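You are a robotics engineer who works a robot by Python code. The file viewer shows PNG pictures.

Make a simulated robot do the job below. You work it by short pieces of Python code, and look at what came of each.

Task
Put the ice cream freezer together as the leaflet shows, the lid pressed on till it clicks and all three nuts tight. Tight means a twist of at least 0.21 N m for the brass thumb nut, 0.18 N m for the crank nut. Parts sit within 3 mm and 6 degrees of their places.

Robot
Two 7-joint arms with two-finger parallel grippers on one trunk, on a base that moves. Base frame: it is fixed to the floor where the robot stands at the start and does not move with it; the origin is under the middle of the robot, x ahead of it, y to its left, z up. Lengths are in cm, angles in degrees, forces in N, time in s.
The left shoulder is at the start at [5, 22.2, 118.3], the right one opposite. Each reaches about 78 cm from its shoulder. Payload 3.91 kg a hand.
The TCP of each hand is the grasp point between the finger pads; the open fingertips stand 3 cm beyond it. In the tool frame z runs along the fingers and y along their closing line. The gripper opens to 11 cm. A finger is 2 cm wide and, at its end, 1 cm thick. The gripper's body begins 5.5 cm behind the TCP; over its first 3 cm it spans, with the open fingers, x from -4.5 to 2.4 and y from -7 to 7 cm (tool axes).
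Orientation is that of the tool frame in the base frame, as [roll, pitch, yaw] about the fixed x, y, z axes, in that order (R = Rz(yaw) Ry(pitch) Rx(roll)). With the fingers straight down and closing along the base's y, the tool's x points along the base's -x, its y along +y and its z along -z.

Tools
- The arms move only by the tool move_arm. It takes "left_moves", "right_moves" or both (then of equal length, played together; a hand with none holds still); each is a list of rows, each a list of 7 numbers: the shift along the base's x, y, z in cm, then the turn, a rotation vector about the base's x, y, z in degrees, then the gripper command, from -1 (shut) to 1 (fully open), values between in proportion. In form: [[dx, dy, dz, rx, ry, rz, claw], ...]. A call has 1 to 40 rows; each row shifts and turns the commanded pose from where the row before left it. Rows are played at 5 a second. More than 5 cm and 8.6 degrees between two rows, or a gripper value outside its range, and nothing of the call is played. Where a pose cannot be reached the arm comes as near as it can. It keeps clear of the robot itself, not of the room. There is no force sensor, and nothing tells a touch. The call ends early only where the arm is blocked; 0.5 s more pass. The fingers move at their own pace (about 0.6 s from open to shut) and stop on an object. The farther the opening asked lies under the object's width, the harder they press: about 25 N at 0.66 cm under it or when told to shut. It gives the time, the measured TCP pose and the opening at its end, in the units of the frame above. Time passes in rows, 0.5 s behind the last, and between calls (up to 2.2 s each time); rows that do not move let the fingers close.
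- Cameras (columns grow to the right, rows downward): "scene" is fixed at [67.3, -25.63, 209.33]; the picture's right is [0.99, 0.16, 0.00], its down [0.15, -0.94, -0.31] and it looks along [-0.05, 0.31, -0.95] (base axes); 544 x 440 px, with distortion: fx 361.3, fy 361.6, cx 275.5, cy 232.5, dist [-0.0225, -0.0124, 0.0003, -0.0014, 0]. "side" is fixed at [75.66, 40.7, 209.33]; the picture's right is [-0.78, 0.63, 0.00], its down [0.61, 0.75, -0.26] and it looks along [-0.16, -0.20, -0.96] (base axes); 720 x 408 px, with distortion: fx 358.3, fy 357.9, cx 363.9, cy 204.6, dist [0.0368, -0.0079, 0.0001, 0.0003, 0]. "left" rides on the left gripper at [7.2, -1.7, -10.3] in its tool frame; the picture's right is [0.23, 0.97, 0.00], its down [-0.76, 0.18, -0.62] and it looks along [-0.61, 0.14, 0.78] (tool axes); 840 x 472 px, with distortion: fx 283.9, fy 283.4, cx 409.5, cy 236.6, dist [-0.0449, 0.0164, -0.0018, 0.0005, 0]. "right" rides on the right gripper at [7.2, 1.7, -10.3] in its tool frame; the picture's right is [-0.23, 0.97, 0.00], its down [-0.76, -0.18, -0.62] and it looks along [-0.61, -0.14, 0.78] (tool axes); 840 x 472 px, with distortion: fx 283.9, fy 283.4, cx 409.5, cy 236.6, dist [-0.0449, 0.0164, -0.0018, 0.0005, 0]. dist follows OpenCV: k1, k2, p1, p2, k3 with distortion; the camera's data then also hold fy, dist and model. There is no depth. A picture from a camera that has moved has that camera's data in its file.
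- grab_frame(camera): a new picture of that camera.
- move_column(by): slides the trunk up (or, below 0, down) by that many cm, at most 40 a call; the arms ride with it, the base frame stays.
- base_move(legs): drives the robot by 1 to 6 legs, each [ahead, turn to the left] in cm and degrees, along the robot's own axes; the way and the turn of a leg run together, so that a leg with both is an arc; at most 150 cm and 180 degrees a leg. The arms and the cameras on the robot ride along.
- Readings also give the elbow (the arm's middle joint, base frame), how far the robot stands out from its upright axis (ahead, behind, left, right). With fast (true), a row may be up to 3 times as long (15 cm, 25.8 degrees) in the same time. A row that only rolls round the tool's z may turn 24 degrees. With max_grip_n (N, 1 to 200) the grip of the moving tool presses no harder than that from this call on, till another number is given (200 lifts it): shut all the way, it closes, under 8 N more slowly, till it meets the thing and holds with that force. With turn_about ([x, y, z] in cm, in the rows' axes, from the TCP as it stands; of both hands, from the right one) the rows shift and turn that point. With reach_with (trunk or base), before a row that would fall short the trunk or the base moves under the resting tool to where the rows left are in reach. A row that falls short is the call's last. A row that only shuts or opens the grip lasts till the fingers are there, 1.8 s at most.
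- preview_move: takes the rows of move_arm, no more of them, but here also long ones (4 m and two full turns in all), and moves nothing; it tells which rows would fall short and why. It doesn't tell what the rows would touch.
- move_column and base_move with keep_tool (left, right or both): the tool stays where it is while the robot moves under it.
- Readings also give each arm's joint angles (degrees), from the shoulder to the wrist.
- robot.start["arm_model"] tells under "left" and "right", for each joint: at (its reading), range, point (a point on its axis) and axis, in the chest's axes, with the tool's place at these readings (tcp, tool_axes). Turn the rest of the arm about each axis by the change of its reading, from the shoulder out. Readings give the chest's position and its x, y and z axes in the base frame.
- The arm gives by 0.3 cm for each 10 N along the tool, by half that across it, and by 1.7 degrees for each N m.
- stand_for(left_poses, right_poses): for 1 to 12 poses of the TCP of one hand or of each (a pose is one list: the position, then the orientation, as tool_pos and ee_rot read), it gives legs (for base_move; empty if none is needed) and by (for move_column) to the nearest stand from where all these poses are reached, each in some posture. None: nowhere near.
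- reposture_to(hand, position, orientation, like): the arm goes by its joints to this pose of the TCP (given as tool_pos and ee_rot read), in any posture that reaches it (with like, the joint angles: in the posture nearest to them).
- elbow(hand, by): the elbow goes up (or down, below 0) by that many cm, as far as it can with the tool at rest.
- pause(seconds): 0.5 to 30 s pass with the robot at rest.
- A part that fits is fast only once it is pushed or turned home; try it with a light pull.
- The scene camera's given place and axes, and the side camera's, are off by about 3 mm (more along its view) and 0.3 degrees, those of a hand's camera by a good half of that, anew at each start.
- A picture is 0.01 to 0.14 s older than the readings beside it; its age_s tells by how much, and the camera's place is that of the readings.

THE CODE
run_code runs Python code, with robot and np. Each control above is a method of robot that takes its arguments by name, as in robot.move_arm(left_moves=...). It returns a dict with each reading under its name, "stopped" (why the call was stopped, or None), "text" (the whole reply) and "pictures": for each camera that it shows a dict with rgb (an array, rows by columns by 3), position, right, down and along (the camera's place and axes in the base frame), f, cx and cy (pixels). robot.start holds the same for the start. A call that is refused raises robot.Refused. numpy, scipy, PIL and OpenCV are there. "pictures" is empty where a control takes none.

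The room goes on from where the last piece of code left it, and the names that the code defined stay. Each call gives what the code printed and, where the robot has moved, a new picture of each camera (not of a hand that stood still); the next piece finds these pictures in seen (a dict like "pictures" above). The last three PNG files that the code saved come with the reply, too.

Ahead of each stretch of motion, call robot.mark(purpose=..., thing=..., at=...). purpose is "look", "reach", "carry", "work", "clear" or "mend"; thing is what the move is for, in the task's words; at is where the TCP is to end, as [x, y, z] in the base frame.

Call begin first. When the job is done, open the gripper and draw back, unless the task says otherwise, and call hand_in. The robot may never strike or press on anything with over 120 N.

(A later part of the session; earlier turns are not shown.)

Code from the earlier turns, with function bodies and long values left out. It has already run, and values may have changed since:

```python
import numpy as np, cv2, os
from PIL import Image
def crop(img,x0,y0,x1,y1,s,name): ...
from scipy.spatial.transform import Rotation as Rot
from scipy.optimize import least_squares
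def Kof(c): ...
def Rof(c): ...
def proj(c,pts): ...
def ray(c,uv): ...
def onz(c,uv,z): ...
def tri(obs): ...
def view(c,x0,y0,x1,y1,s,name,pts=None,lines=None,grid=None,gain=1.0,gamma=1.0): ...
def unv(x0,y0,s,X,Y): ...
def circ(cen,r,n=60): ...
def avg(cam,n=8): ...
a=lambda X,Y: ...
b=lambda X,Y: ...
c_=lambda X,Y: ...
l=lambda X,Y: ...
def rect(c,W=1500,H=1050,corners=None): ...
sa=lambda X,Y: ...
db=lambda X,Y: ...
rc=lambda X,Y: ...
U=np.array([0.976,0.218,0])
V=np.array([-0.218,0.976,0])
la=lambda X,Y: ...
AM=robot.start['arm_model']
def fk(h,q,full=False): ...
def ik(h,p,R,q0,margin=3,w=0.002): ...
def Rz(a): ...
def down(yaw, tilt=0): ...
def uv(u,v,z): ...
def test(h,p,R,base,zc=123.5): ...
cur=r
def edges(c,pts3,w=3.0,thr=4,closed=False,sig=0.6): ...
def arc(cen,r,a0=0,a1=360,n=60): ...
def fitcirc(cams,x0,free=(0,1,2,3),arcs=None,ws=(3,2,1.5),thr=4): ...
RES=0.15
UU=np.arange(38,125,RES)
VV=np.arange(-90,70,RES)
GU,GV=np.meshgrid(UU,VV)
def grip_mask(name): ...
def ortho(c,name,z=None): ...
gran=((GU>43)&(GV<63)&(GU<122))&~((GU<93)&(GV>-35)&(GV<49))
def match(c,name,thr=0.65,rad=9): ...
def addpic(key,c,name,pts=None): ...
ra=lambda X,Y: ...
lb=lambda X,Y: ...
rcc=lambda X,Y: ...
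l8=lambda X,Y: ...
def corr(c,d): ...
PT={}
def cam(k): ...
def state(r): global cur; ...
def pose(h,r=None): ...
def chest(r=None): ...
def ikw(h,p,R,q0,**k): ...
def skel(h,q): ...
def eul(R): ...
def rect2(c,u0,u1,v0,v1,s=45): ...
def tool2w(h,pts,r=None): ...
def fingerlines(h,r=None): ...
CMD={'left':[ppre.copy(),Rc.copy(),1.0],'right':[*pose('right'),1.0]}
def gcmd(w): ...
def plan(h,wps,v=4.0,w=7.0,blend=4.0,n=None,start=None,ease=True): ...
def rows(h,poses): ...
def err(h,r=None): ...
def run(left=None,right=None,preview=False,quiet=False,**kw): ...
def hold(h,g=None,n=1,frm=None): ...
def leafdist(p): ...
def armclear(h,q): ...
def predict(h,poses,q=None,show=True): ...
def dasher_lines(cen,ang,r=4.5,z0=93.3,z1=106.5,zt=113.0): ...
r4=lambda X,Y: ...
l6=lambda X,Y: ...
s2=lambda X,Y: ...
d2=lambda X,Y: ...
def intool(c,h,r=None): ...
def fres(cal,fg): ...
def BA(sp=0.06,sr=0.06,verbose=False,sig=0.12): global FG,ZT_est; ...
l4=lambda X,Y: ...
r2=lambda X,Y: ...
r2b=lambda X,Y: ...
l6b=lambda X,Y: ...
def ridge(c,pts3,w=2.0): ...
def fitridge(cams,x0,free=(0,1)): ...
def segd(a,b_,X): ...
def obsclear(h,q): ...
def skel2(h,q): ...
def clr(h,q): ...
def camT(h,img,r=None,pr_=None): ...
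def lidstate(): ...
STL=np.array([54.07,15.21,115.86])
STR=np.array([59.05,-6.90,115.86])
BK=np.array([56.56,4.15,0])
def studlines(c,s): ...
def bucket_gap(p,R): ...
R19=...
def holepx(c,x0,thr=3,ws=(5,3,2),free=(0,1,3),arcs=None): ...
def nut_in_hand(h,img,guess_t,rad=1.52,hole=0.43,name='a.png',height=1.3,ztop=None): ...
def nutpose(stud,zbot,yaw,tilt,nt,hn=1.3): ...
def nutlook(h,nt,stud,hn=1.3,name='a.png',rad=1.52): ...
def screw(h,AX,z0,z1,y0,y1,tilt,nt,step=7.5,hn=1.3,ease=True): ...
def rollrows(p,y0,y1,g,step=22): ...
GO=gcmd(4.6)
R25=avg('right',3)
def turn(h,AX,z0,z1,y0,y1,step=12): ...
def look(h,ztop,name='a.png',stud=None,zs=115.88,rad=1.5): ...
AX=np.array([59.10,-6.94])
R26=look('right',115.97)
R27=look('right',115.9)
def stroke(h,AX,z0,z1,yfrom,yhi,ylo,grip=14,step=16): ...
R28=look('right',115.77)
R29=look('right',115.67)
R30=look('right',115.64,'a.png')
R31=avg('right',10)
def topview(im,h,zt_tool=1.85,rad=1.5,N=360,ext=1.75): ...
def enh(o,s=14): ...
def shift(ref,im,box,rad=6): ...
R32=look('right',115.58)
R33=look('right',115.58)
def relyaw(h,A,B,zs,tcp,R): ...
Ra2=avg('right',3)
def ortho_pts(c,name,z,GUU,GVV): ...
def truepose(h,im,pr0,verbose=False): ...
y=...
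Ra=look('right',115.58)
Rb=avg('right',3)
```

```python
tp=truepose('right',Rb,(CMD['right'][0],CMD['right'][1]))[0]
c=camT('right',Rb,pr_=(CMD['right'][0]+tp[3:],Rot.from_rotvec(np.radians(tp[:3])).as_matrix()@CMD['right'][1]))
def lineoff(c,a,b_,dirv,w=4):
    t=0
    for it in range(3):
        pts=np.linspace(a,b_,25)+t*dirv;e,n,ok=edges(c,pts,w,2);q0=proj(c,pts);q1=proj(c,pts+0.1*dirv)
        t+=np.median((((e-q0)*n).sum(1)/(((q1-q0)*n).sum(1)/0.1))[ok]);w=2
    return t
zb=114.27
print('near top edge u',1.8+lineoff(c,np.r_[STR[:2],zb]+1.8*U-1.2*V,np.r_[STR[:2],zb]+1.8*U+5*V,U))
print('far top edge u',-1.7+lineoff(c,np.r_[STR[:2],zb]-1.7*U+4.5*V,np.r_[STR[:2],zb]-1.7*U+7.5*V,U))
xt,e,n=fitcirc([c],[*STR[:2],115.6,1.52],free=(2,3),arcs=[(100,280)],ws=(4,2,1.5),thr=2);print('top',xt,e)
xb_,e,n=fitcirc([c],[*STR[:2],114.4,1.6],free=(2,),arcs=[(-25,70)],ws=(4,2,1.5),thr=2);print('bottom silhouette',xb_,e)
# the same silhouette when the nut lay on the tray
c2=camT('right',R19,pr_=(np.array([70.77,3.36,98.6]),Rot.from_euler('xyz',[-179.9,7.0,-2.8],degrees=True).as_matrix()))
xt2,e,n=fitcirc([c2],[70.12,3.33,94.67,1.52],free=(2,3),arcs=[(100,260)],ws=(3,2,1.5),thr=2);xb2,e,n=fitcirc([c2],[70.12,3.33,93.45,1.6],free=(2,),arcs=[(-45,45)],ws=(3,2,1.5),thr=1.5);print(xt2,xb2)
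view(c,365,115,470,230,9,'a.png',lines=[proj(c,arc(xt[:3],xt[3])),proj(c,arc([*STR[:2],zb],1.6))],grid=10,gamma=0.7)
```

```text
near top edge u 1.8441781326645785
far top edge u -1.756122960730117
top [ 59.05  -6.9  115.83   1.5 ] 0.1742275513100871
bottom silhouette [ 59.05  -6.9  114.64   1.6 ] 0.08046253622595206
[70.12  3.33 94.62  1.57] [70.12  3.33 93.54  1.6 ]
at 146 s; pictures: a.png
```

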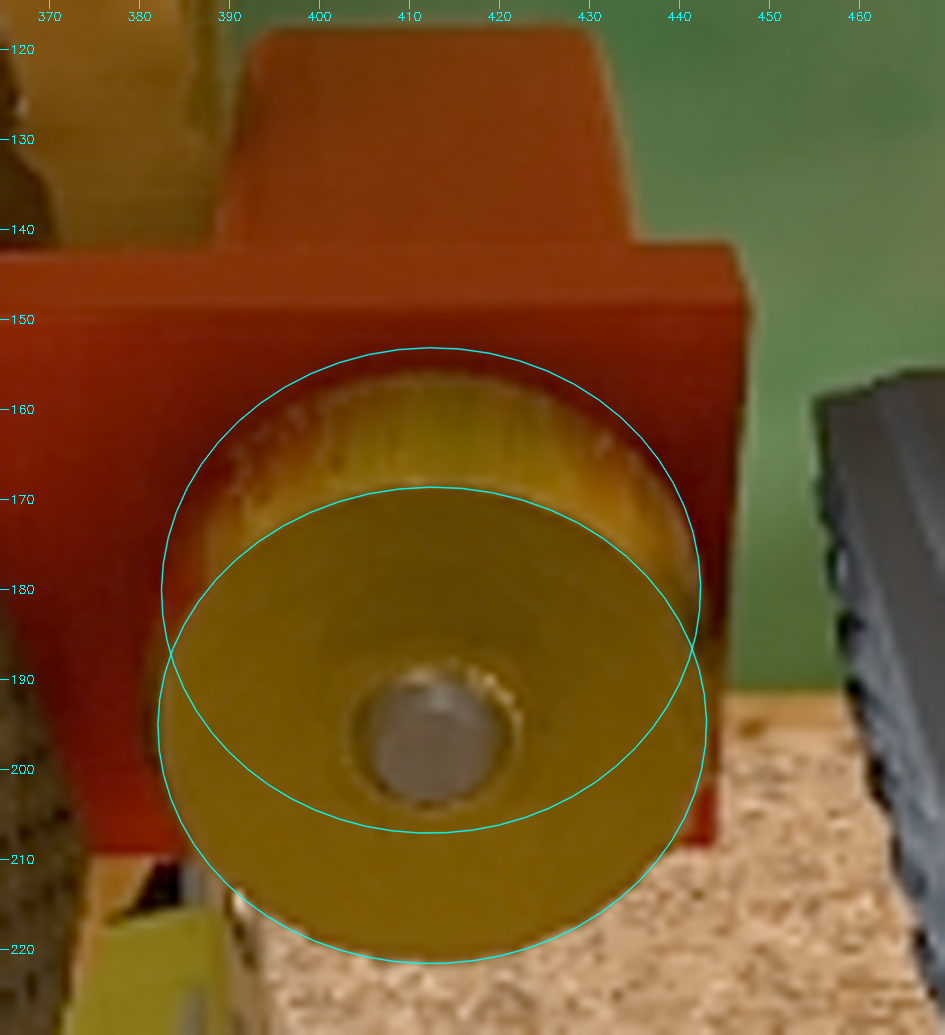

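```python
cs=[cam('R1'),cam('S'),cam('D')]
N2,e,n=fitcirc(cs,[49.76,52.45,94.67,1.52],free=(0,1),arcs=[(-10,150),(0,180),(-60,120)],ws=(1.5,1,1));print('nut2',N2,e,n,PT['nut2'])
def handpts(p,R,w=4.6):
    return p+np.array([[0,0,3],[0,w/2+1,3],[0,-w/2-1,3],[10.2,0,-10.8],[7,0,-8.5],[-4.5,0,-5.5],[2.4,7,-5.5],[2.4,-7,-5.5],[-2.4,7,-5.5],[-2.4,-7,-5.5],[0,0,-19]])@R.T
def leafgap(p,R): return round(float(min(leafdist(x) for x in handpts(p,R))),1)
pg6=np.r_[N2[:2],96.62];Y2=130
pl=plan('left',[([43.5,30,131],down(5,12),gcmd(8)),([46.5,43,124],down(55,5),gcmd(5.5)),(pg6+[-0.5,-1,15],down(105,0),GO),(pg6+[0,0,4],down(Y2,0),GO)],v=4.2,w=8.2,blend=3)
pr=plan('right',[(CMD['right'][0]+[0,0,5],None,GO),([58,-9,128],None,GO)],v=3,blend=2)
q=np.array(cur['left_joint angles'])
for i,(p,R,g) in enumerate(pl+[(pg6,down(Y2,0),0)]):
    q,e=ikw('left',p,R,q)
    if i%2==0 or i>=len(pl)-1: print(p.round(1),q.round(),round(e,2),[float(x) for x in armclear('left',q)],leafgap(p,R))
run(left=pl,right=pr,preview=True)
```

```text
nut2 [49.79 52.59 94.67  1.52] 0.11085777416976877 180 [49.74 52.48 94.78]
[ 42.1  21.9 131.9] [ 122.   26.  -78.   94.  -63.   96. -161.] 0.0 [34.9, 30.0, 12.1] 9.2
[ 42.7  25.3 131.5] [ 124.   28.  -82.   92.  -65.   98. -151.] 0.0 [35.6, 30.3, 12.1] 8.8
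[ 43.3  28.8 131.1] [ 125.   30.  -86.   90.  -66.  100. -141.] 0.0 [36.0, 30.5, 12.9] 8.9
[ 44.1  32.7 129.6] [ 125.   31.  -90.   87.  -68.  101. -131.] 0.0 [36.2, 30.0, 13.5] 9.1
[ 45.1  36.8 127.4] [ 123.   33.  -95.   83.  -70.  101. -122.] 0.0 [36.2, 29.2, 14.8] 10.5
[ 46.   40.9 125.2] [ 121.   33.  -98.   78.  -72.  101. -114.] 0.0 [36.0, 28.8, 16.6] 12.6
[ 46.9  44.3 122.1] [ 118.   34. -102.   72.  -73.  100. -105.] 0.0 [35.5, 28.0, 17.5] 13.9
[ 47.8  47.  118.2] [ 114.   34. -104.   68.  -74.   96.  -94.] 0.0 [35.0, 26.9, 17.4] 14.4
[ 48.7  49.7 114.3] [ 109.   34. -106.   62.  -74.   93.  -84.] 0.0 [34.2, 26.6, 17.3] 14.2
[ 49.4  51.8 109.4] [ 104.   33. -108.   57.  -75.   88.  -73.] 0.0 [33.1, 25.8, 16.3] 12.9
[ 49.7  52.4 102.4] [  97.   32. -110.   55.  -75.   80.  -58.] 0.0 [31.7, 22.7, 13.1] 10.0
[ 49.8  52.6 100.6] [  95.   31. -111.   54.  -76.   78.  -55.] 0.0 [31.2, 21.9, 12.4] 9.4
[49.8 52.6 96.6] [  91.   30. -111.   52.  -76.   74.  -56.] 0.0 [30.1, 19.9, 10.7] 7.4
preview 22 rows: every row is in reach
at 146 s; pictures: scene, side
```

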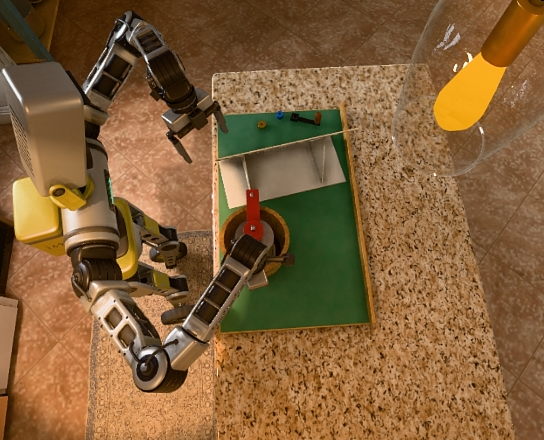

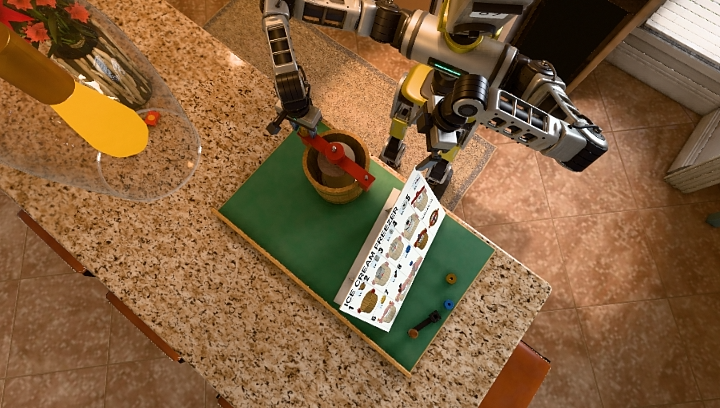

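```python
Y2=165
pl=plan('left',[([43.5,30,131],down(15,12),gcmd(8)),([46.5,43,124],down(75,5),gcmd(5.5)),(pg6+[-0.5,-1,15],down(135,0),GO),(pg6+[0,0,3.5],down(Y2,0),GO)],v=4.2,w=8.3,blend=3)
print(min(leafgap(p,R) for p,R,g in pl))
robot.mark(purpose='reach',thing='brass thumb nut',at=pg6.tolist())
r=run(left=pl,right=pr,max_grip_n=200)
L16=avg('left',3);cT=camT('left',L16);print(intool(L16,'left')['position'])
x,e,n=fitcirc([cT],N2,free=(0,1),arcs=[(90,240)],ws=(5,2,1.5));print(x,e,n)
xh,e,n=fitcirc([cT],[*x[:3],0.43],free=(0,1,3),ws=(3,2,1.5),thr=2);print(xh,e,n)
view(cT,330,90,500,250,6,'a.png',lines=[proj(cT,arc(x[:3],x[3]))]+[proj(cT,x) for x in fingerlines('left')],grid=10,gamma=0.7)
```

```text
8.4
t152.1 left n26 pos [49.82, 52.6, 100.09] rot [179.7, 0.0, -15.0] w 4.61 err [ 0.03  0.01 -0.03] [-0.29  0.08  0.  ] q [95.6, 30.8, -113.2, 53.2, -73.4, 76.9, -20.4] elb [21.89, 47.94, 124.94] chest z 123.34
t152.1 right n26 pos [57.93, -8.92, 127.82] rot [179.9, -0.2, 24.6] w 4.6 err [-0.07  0.08 -0.18] [-0.01 -0.22 -0.4 ] q [136.3, 56.6, -107.0, 93.7, -63.4, 110.3, 38.4] elb [44.08, -31.87, 135.84] chest z 123.34
[  7.42  -1.53 -10.48]
[49.8  52.55 94.67  1.52] 0.1291277912112151 60
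[49.77 52.55 94.67  0.43] 0.06789097726735127 60
at 152 s; pictures: scene, right, left, side, a.png
```

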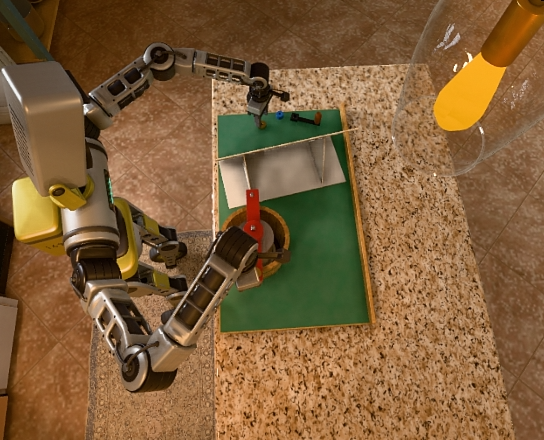

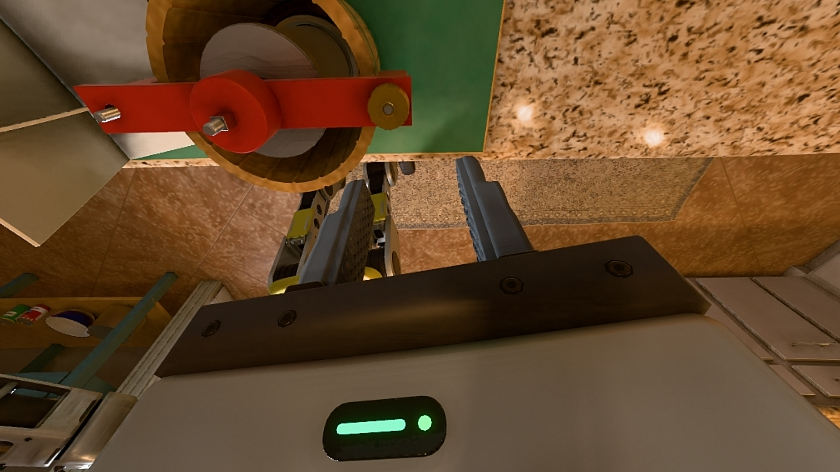

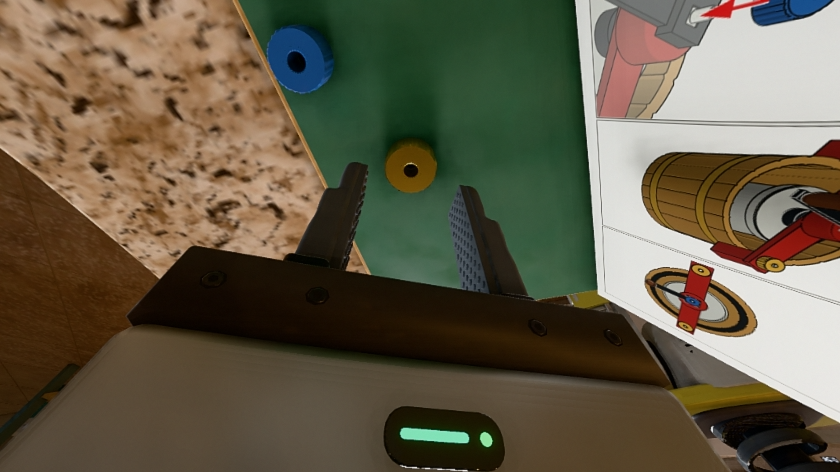

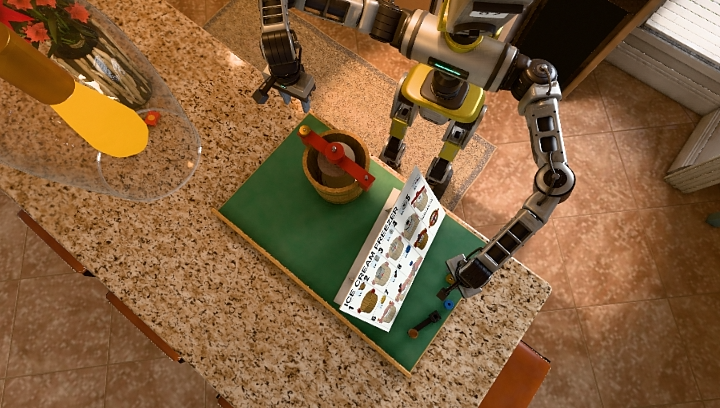

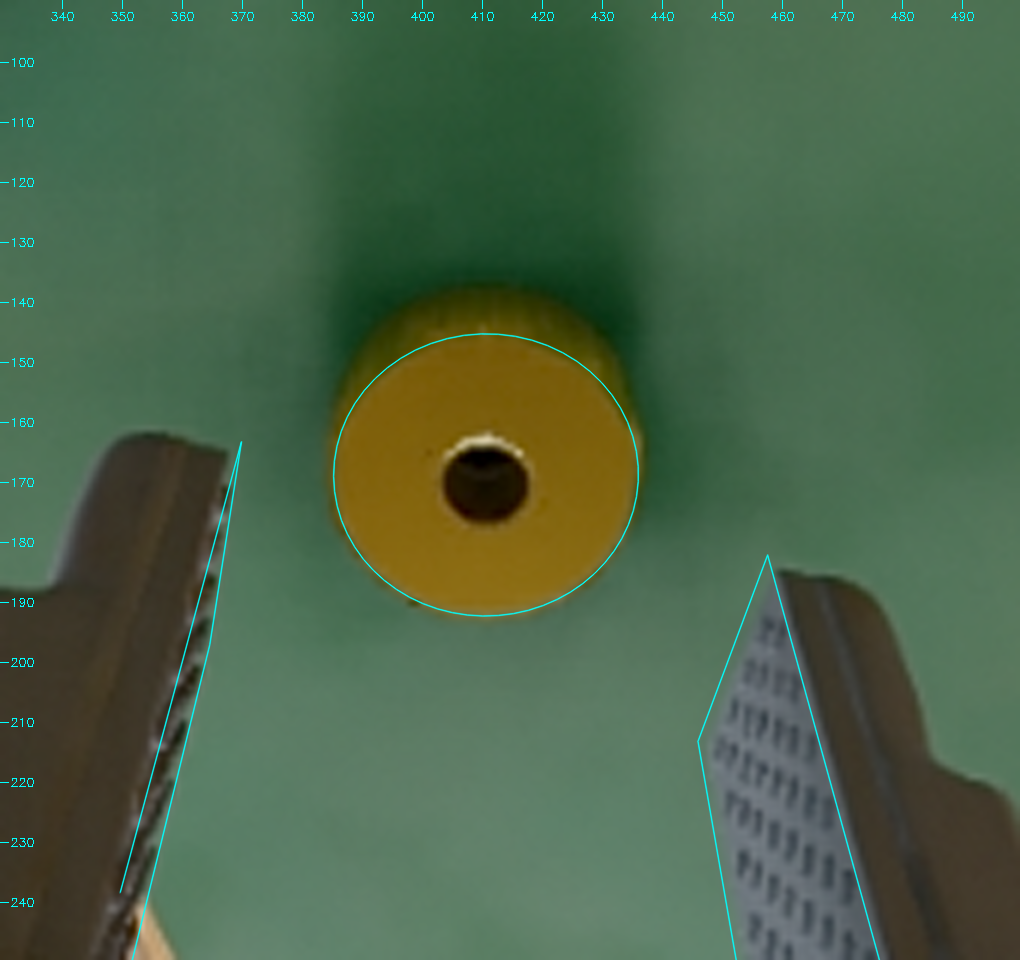

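```python
PL16=pose('left');R34=avg('right',4);PR34=pose('right')
pg6=CMD['left'][0]+[-0.03,-0.04,0];pg6[2]=96.55
ps=plan('left',[(pg6,down(Y2,0),gcmd(4.3))],n=3)
r=run(left=ps+hold('left',-1,frm=ps[-1]))
L17=avg('left',3);pL,RL=pose('left');print(intool(L17,'left')['position'])
nt=nut_in_hand('left',L17,np.array([0,0,1.88]),ztop=94.67)
Image.fromarray(rect2(camT('left',L17),0.55,1.0,0.52,1.0,70)).save('b.png')
```

```text
t154.2 left n4 pos [49.78, 52.38, 96.56] rot [179.9, 0.2, -15.0] w 3.11 err [ 0.02 -0.17  0.01] [-0.04  0.22  0.  ] q [91.7, 30.0, -113.5, 51.9, -74.4, 73.5, -20.7] elb [22.44, 48.15, 123.19] chest z 123.34
[  7.29  -1.71 -10.36]
hole [49.8  52.36 94.67  0.44] 0.11 60 in tool [0.03 0.01 1.89]
at 154 s; pictures: scene, left, side, a.png, b.png
```

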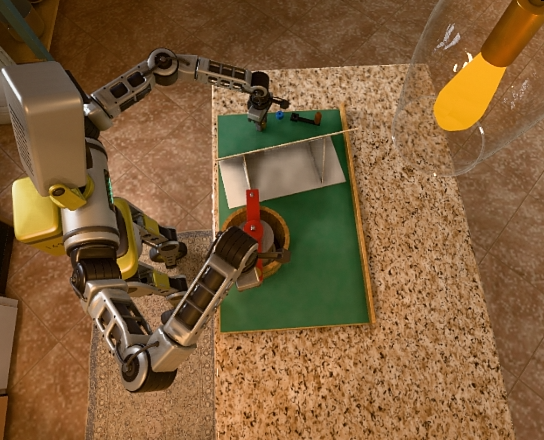

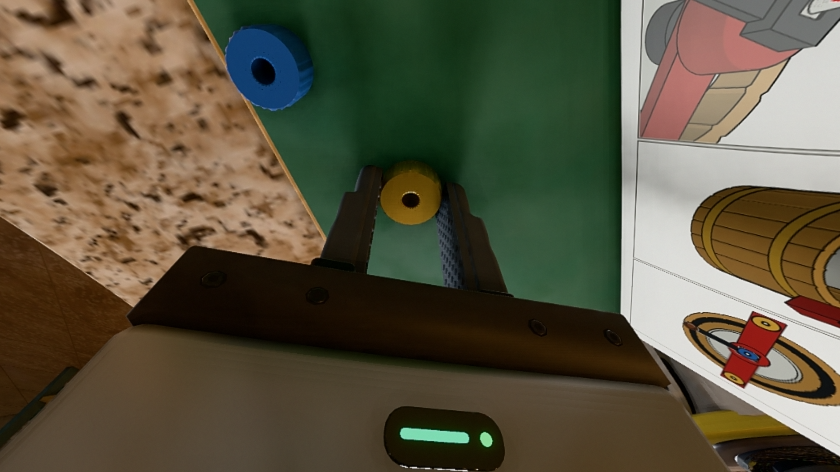

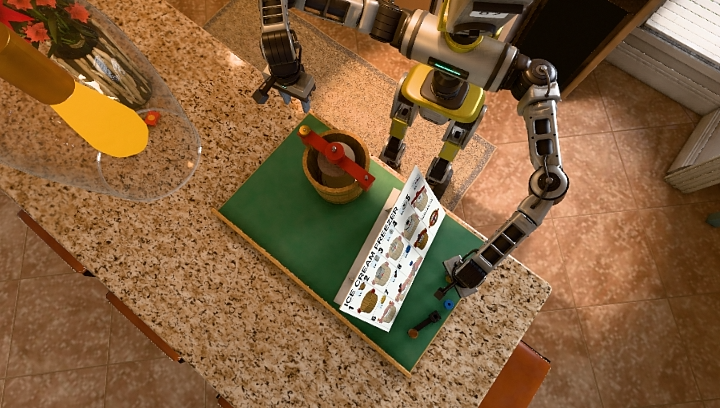

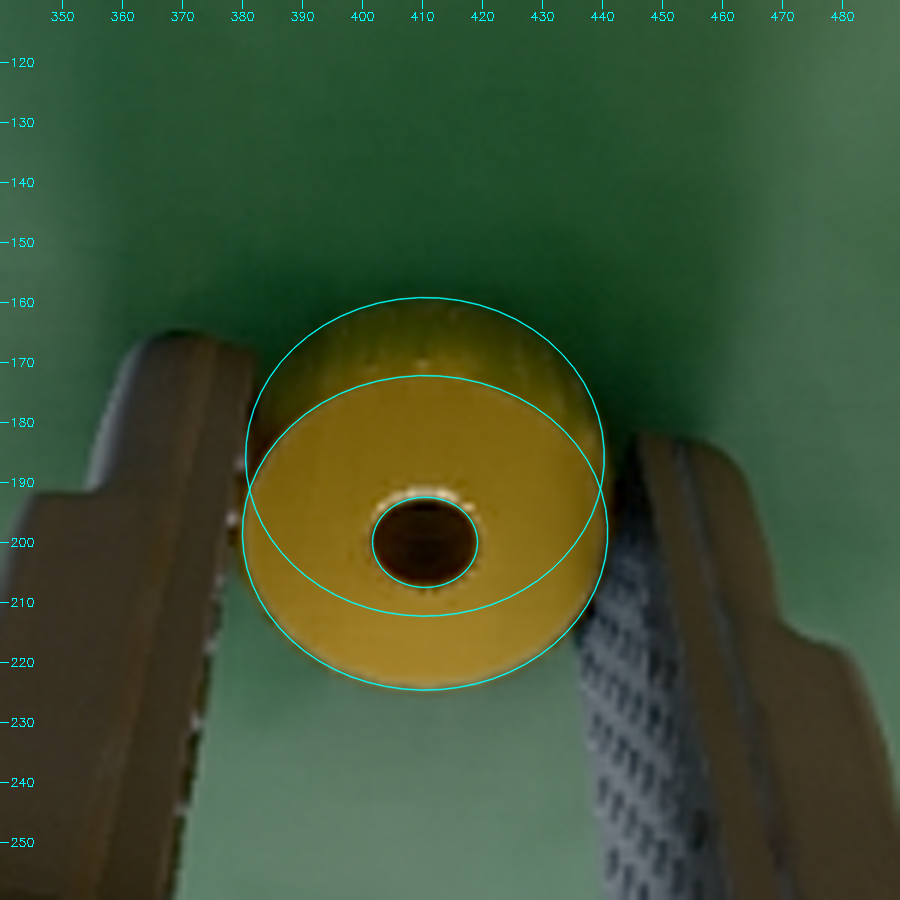

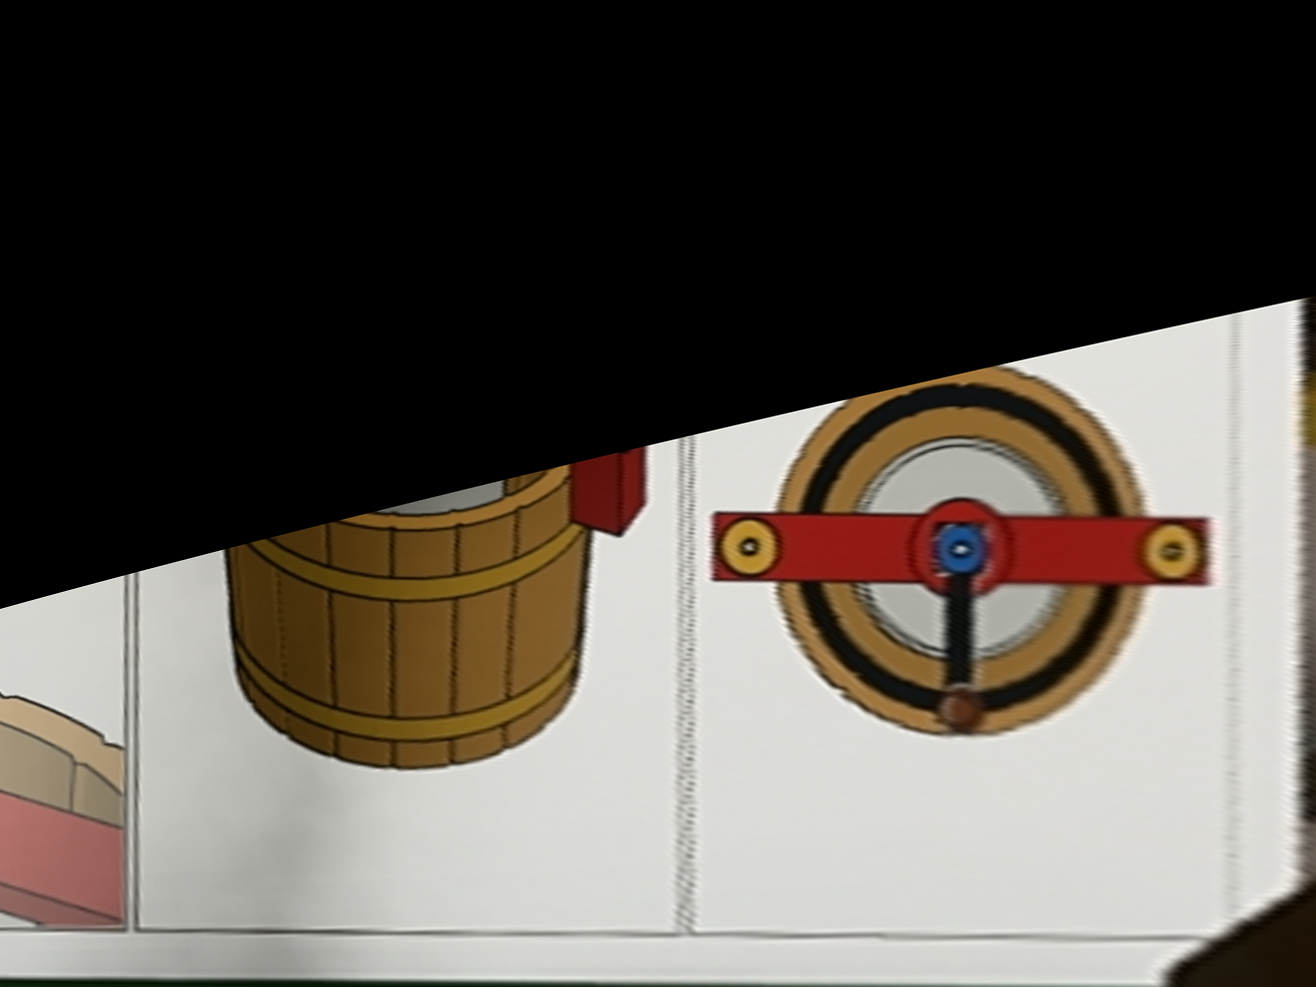

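```python
import inspect
print(CMD)
print(pose('left'),pose('right'))
```

```text
{'left': [array([49.76, 52.55, 96.55]), array([[ 0.97, -0.26,  0.  ],
       [-0.26, -0.97,  0.  ],
       [ 0.  ,  0.  , -1.  ]]), -1], 'right': [array([ 58.,  -9., 128.]), array([[ 0.91,  0.42,  0.  ],
       [ 0.42, -0.91,  0.  ],
       [ 0.  ,  0.  , -1.  ]]), -0.1636363636363637]}
(array([49.78, 52.38, 96.56]), array([[ 0.97, -0.26, -0.  ],
       [-0.26, -0.97, -0.  ],
       [-0.  ,  0.  , -1.  ]])) (array([ 57.92,  -8.91, 127.83]), array([[ 0.91,  0.42,  0.  ],
       [ 0.42, -0.91, -0.  ],
       [ 0.  ,  0.  , -1.  ]]))
at 154 s; pictures: none, as the robot has not moved
```

```python
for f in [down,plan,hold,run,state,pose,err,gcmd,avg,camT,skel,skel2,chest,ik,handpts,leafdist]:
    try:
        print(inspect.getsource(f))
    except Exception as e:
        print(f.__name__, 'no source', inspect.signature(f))
for k,v in cur.items():
    if k not in('pictures','text'): print(k,v)
a=robot.grab_frame(camera='scene')['pictures']['scene'];b=robot.grab_frame(camera='side')['pictures']['side'];c=robot.grab_frame(camera='left')['pictures']['left']
Image.fromarray(a['rgb']).resize((1088,880),Image.BICUBIC).save('a.png');Image.fromarray(b['rgb']).resize((1440,816),Image.BICUBIC).save('b.png');Image.fromarray(c['rgb']).save('c.png')
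```

```text
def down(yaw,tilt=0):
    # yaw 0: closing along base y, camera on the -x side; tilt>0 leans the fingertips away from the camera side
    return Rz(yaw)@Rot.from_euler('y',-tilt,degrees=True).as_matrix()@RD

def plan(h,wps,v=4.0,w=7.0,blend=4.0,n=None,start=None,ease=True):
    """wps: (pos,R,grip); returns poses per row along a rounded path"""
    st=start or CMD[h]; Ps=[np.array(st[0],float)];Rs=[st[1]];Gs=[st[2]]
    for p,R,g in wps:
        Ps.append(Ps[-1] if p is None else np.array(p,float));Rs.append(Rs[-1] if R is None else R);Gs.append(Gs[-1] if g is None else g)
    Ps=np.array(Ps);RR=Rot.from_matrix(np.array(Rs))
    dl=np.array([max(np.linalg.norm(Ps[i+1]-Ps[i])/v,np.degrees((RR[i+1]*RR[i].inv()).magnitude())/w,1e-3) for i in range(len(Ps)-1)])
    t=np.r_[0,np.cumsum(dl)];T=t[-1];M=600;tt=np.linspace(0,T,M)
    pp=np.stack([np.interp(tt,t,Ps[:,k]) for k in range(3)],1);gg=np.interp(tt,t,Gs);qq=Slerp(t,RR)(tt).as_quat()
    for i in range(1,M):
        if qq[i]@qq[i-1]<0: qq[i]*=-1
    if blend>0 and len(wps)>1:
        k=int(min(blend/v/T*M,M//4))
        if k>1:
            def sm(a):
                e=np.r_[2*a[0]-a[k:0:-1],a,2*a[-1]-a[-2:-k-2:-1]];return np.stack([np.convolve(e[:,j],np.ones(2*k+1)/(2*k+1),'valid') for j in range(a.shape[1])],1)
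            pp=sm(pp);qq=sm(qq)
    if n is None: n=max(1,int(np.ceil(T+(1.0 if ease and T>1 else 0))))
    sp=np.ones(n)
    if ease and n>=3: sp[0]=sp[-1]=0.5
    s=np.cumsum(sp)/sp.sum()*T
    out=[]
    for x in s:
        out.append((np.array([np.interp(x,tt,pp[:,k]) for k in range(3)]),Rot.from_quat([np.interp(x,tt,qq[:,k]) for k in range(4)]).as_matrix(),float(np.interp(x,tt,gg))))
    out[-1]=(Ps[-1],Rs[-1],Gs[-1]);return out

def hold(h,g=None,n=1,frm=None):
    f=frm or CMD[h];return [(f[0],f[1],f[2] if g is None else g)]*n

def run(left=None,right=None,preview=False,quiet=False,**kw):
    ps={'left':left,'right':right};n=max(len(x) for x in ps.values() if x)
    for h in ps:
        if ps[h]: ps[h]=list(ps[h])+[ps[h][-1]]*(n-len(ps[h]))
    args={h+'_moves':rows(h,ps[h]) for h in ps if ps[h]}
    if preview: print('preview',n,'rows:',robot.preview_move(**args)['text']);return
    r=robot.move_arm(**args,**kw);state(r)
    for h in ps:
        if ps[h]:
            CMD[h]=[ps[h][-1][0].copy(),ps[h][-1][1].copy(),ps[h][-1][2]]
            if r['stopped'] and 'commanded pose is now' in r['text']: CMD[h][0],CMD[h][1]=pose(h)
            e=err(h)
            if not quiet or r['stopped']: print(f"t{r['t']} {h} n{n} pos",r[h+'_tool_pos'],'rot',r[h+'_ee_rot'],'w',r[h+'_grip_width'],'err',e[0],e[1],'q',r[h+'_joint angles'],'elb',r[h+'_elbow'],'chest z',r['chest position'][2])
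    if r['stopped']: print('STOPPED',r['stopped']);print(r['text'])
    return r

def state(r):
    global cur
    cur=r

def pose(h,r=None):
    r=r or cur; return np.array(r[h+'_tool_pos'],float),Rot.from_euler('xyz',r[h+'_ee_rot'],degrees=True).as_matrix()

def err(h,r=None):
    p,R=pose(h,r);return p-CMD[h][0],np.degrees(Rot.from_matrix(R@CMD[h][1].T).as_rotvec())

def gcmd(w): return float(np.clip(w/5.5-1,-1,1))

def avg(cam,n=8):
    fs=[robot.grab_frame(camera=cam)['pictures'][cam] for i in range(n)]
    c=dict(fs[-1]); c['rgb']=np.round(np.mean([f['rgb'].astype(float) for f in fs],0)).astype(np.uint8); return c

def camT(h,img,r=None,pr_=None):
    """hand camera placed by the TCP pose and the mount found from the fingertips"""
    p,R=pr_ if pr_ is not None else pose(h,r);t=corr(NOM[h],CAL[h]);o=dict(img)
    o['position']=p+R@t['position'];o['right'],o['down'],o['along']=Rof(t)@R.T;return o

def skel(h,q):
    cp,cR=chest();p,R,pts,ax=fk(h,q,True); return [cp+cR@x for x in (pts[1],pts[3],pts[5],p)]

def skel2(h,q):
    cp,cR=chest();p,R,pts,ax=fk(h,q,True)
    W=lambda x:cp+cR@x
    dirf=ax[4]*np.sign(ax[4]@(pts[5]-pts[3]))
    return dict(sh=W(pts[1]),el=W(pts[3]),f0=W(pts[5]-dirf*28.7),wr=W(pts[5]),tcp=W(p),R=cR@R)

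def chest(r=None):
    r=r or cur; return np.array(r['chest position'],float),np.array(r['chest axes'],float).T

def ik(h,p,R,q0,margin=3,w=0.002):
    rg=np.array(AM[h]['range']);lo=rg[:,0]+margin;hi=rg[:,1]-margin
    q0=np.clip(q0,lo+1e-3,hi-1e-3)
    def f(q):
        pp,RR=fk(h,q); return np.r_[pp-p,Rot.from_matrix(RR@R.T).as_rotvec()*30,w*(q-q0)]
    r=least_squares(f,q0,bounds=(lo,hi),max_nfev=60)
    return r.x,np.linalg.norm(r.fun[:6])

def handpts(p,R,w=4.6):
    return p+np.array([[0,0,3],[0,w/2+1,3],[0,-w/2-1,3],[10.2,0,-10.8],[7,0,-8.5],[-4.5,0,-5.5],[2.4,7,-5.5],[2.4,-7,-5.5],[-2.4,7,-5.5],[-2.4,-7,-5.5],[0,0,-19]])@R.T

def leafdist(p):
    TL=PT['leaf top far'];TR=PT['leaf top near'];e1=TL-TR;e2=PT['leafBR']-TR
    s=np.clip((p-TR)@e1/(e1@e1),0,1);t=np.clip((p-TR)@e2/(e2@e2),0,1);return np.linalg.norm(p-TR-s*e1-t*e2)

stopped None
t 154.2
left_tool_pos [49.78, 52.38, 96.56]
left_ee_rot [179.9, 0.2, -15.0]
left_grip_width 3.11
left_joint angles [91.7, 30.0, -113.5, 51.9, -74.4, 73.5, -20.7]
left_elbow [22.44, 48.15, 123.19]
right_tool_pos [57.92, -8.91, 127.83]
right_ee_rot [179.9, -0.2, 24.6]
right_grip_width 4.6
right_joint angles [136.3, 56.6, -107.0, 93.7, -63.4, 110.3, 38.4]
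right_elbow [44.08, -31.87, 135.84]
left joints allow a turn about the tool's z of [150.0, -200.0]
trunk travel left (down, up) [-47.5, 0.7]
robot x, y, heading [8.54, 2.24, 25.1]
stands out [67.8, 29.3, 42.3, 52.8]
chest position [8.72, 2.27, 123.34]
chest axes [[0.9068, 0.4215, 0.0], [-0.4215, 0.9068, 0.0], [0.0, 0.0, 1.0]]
at 154 s; pictures: a.png, b.png, c.png
```

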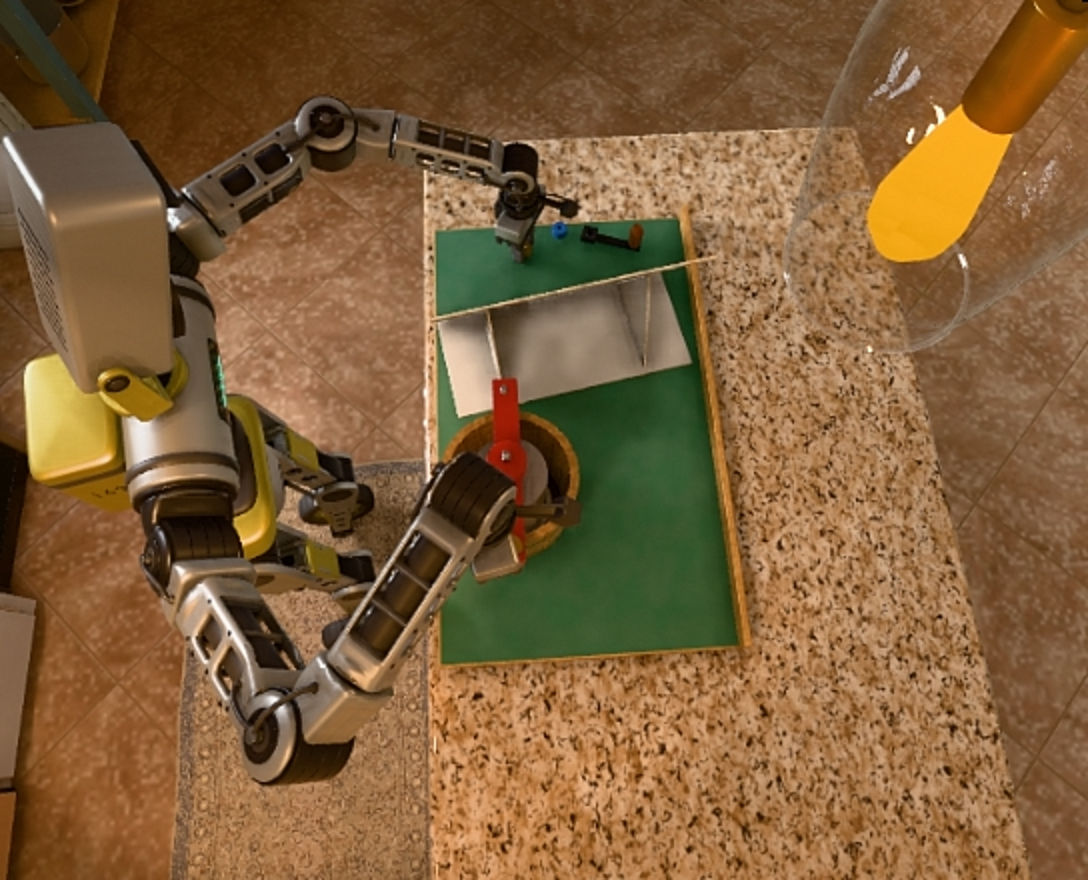

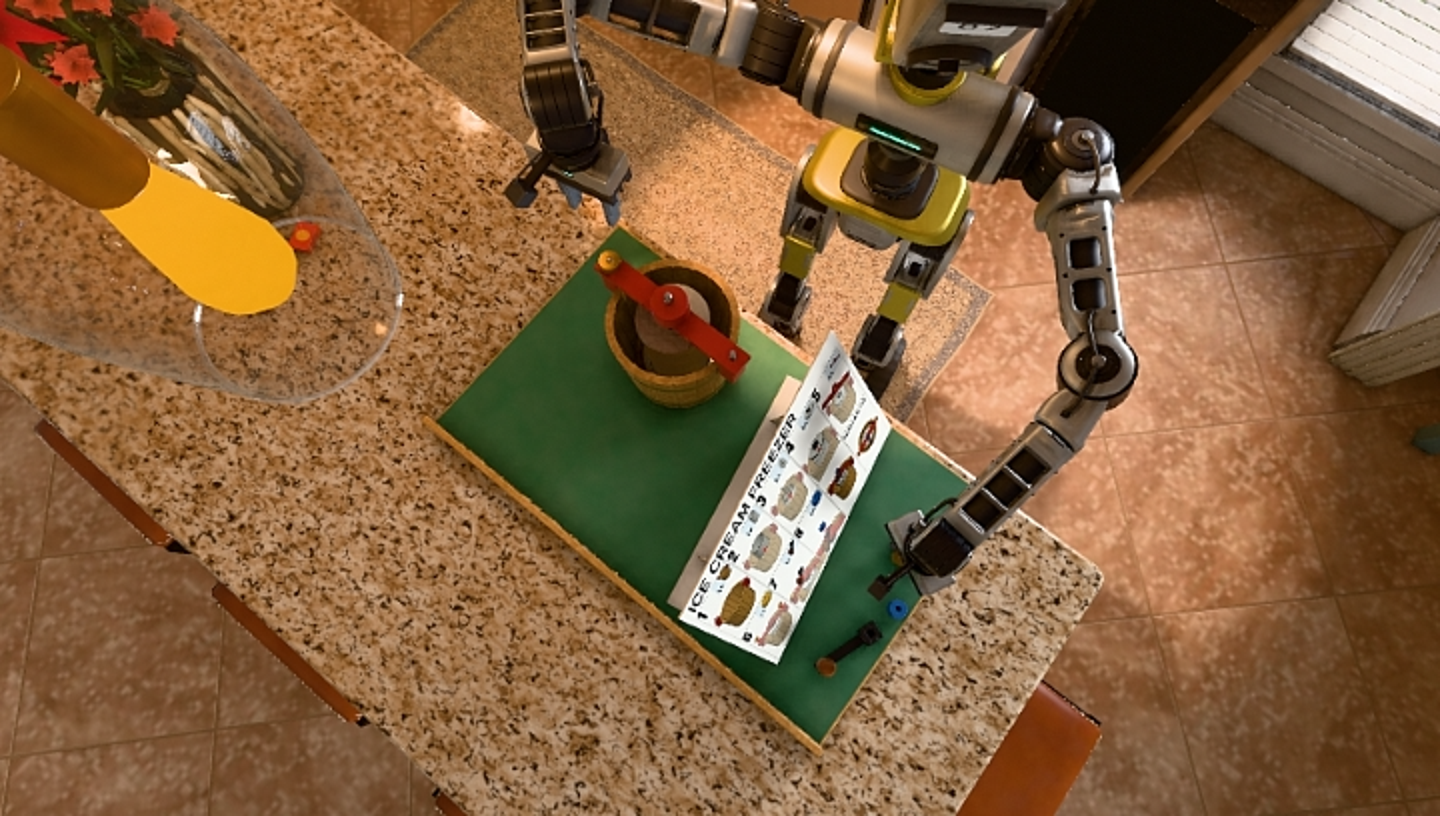

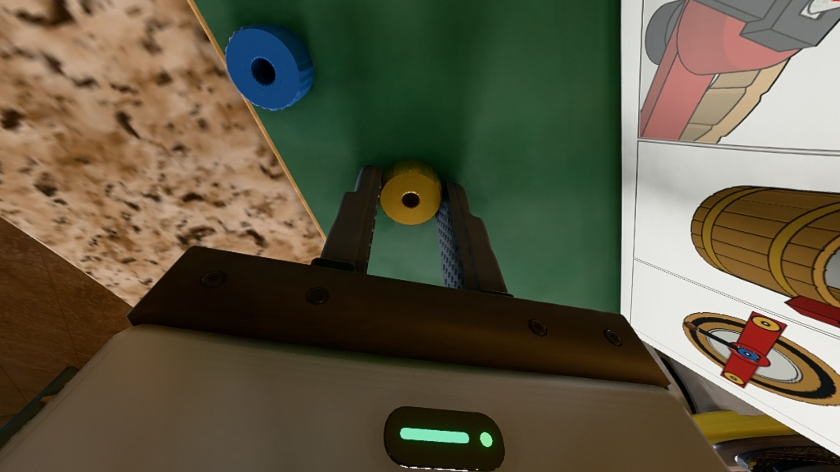

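```python
cur0=cur
def fake(dh):
    c=dict(cur0);b=np.r_[cur0['robot x, y, heading'][:2],0];Rr=Rz(dh)
    c['chest position']=b+Rr@(np.array(cur0['chest position'])-b);c['chest axes']=np.array(cur0['chest axes'])@Rr.T
    return c
print(AM['left']['range'])
for dh in (-15,-25):
    cur=fake(dh);print('--- turn',dh)
    q=np.array(cur0['left_joint angles'])
    for nm,p,R in [('stud hi',np.r_[STL[:2],128],down(150,0)),('stud',np.r_[STL[:2],117.5],down(150,0)),('hub',np.r_[BK[:2],126],down(150,0)),('hub',np.r_[BK[:2],120.5],down(150,0)),('blue',[55.63,57.74,96.5],down(165,0)),('crank',[62.5,57.6,96.3],down(173,0)),('crank t',[62.5,57.6,96.3],down(173,-10)),('crank hi',[62.5,57.6,110],down(173,-10))]:
        q,e=ikw('left',p,R,q,margin=2);print(nm,q.round(),round(e,2),skel('left',q)[1].round(),armclear('left',q))
cur=cur0
```

```text
[[-66.0, 170.0], [-23.0, 147.0], [-147.0, 147.0], [2.0, 144.0], [-164.0, 164.0], [-115.0, 115.0], [-172.0, 172.0]]
--- turn -15
stud hi [ 126.   12. -102.   67.  -56.  101.   14.] 0.0 [ 33.  34. 140.] [np.float64(24.6), np.float64(23.6), np.float64(13.5)]
stud [ 119.   17. -106.   81.  -62.   88.   20.] 0.0 [ 34.  36. 137.] [np.float64(22.9), np.float64(16.9), np.float64(10.7)]
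hub [ 122.   -9. -101.   46.  -56.  101.   15.] 0.0 [ 35.  23. 138.] [np.float64(19.7), np.float64(19.9), np.float64(22.7)]
hub [ 118.   -6. -103.   56.  -58.   93.   19.] 0.0 [ 36.  25. 137.] [np.float64(18.1), np.float64(17.6), np.float64(21.9)]
blue [  90.   42. -116.   37.  -69.   75.  -33.] 0.0 [ 30.  47. 122.] [np.float64(24.8), np.float64(22.0), np.float64(13.0)]
crank [  84.   25. -114.    8.  -65.   77.  -35.] 3.2 [ 35.  41. 119.] [np.float64(17.2), np.float64(17.2), np.float64(10.0)]
crank t [  83.   27. -110.    8.  -61.   71.  -39.] 1.11 [ 34.  41. 119.] [np.float64(17.9), np.float64(17.9), np.float64(10.1)]
crank hi [  97.   27. -104.    8.  -72.   85.  -37.] 0.82 [ 35.  41. 126.] [np.float64(20.9), np.float64(21.4), np.float64(16.6)]
--- turn -25
stud hi [ 130.   27. -105.   79.  -56.  101.   21.] 0.0 [ 35.  36. 141.] [np.float64(23.2), np.float64(23.9), np.float64(13.5)]
stud [ 122.   31. -110.   92.  -63.   87.   26.] 0.0 [ 37.  38. 137.] [np.float64(21.9), np.float64(16.9), np.float64(10.7)]
hub [ 124.    7. -104.   63.  -56.   98.   24.] 0.0 [ 39.  26. 140.] [np.float64(19.2), np.float64(20.6), np.float64(22.7)]
hub [ 120.   10. -106.   71.  -59.   91.   27.] 0.0 [ 40.  27. 138.] [np.float64(17.9), np.float64(18.4), np.float64(21.9)]
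blue [  97.   62. -122.   54.  -71.   71.  -28.] 0.0 [ 29.  50. 124.] [np.float64(25.2), np.float64(22.0), np.float64(13.0)]
crank [  83.   37. -116.    8.  -60.   79.  -38.] 0.69 [ 38.  41. 119.] [np.float64(16.1), np.float64(16.5), np.float64(10.1)]
crank t [  89.   52. -116.   34.  -63.   66.  -29.] 0.0 [ 34.  47. 122.] [np.float64(21.8), np.float64(20.7), np.float64(10.2)]
crank hi [ 107.   53. -118.   37.  -69.   81.  -26.] 0.0 [ 32.  47. 128.] [np.float64(24.1), np.float64(27.6), np.float64(16.8)]
at 154 s; pictures: none, as the robot has not moved
```

```python
b=np.array(cur['robot x, y, heading'][:2]);pre=b+Rz(25)[:2,:2]@(STL[:2]-b);print(pre)
ps=plan('left',[([49.76,52.5,102],down(180,0),-1),([48.3,47,118],down(250,0),-1),([*pre,128],down(307,0),-1)],v=3.5,w=8.0)
print(len(ps),[leafgap(p,R) for p,R,g in ps])
predict('left',ps[::3]+ps[-1:])
run(left=ps,preview=True)
```

```text
[44.32 33.24]
19 [7.6, 8.2, 9.0, 9.4, 9.9, 10.3, 10.9, 11.4, 12.1, 12.8, 13.3, 13.4, 13.1, 12.9, 12.6, 12.3, 11.9, 10.8, 10.3]
[49.8 52.5 98. ] [  93.   31. -114.   53.  -74.   75.  -16.] 0.0 [ 22.  48. 124.] [30.7, 20.5, 11.1]
[ 49.5  51.5 104.9] [ 102.   33. -114.   59.  -72.   81.   10.] 0.0 [ 21.  48. 128.] [32.6, 23.3, 13.7]
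[ 49.   49.6 110.3] [ 109.   33. -115.   63.  -69.   85.   37.] 0.0 [ 20.  48. 131.] [33.9, 24.7, 15.1]
[ 48.5  47.8 115.7] [ 116.   32. -116.   65.  -65.   90.   63.] 0.0 [ 20.  47. 134.] [34.7, 26.2, 16.5]
[ 47.4  43.7 120.4] [ 124.   31. -117.   71.  -60.   92.   92.] 0.0 [ 19.  46. 137.] [35.6, 26.8, 16.0]
[ 45.7  38.  124.5] [ 132.   28. -118.   77.  -54.   93.  123.] 0.0 [ 18.  44. 141.] [36.3, 27.4, 14.1]
[ 44.3  33.2 128. ] [ 138.   24. -119.   79.  -47.   94.  148.] 0.0 [ 17.  42. 144.] [36.7, 28.9, 12.7]
[ 44.3  33.2 128. ] [ 138.   24. -119.   79.  -47.   94.  148.] 0.0 [ 17.  42. 144.] [36.7, 28.9, 12.7]
preview 19 rows: every row is in reach
at 154 s; pictures: scene, side
```

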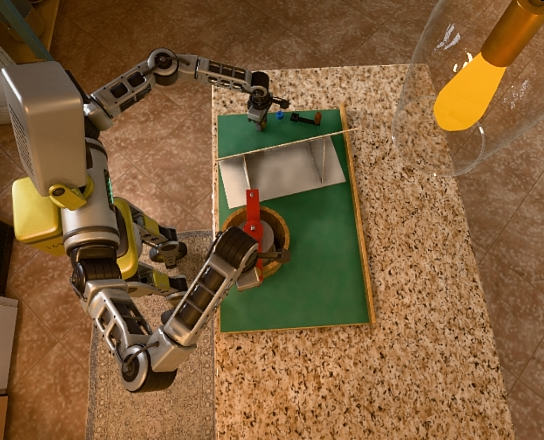

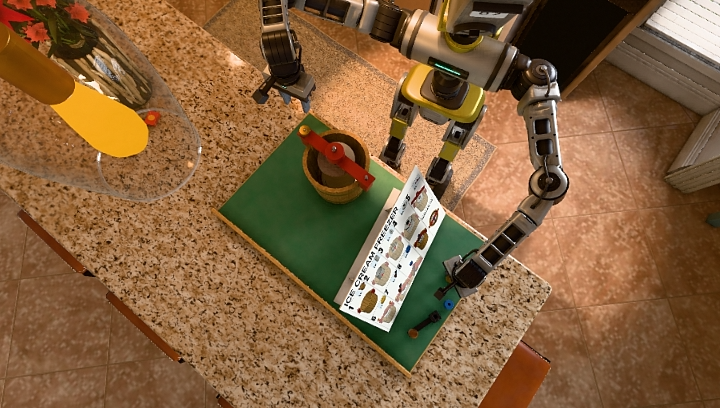

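```python
robot.mark(purpose='carry',thing='brass thumb nut',at=[float(STL[0]),float(STL[1]),118.1])
r=run(left=ps)
if not r['stopped'] and r['left_grip_width']>2.9 and r['left_tool_pos'][2]>127:
    r=robot.base_move(legs=[[0,-25]]);state(r);print(r['text'])
```

```text
t158.5 left n19 pos [44.32, 33.29, 127.97] rot [-179.8, 0.1, 127.2] w 3.11 err [-0.    0.05 -0.03] [-0.2  0.1  0.2] q [138.7, 23.1, -119.8, 78.7, -45.9, 93.7, 147.3] elb [16.92, 41.83, 143.53] chest z 123.32
t: 160.5
left_tool_pos: [53.98, 15.27, 127.85]
left_ee_rot: [-179.9, 0.2, 102.4]
left_grip_width: 3.11
left_joint angles: [138.7, 23.2, -119.8, 78.9, -46.0, 93.6, 147.3]
left_elbow: [32.72, 34.51, 143.69]
right_tool_pos: [48.67, -28.7, 127.81]
right_ee_rot: [180.0, -0.2, -0.1]
right_grip_width: 4.6
right_joint angles: [136.3, 56.6, -106.9, 93.7, -63.4, 110.3, 38.4]
right_elbow: [26.64, -43.88, 135.9]
trunk travel left (down, up): [-47.5, 0.7]
robot x, y, heading: [8.94, 2.31, 0.2]
stands out: [51.5, 29.3, 39.7, 52.8]
chest position: [8.73, 2.25, 123.32]
chest axes: [[1.0, 0.002, 0.0], [-0.002, 1.0, 0.0002], [0.0, -0.0002, 1.0]]
at 160 s; pictures: scene, right, left, side
```

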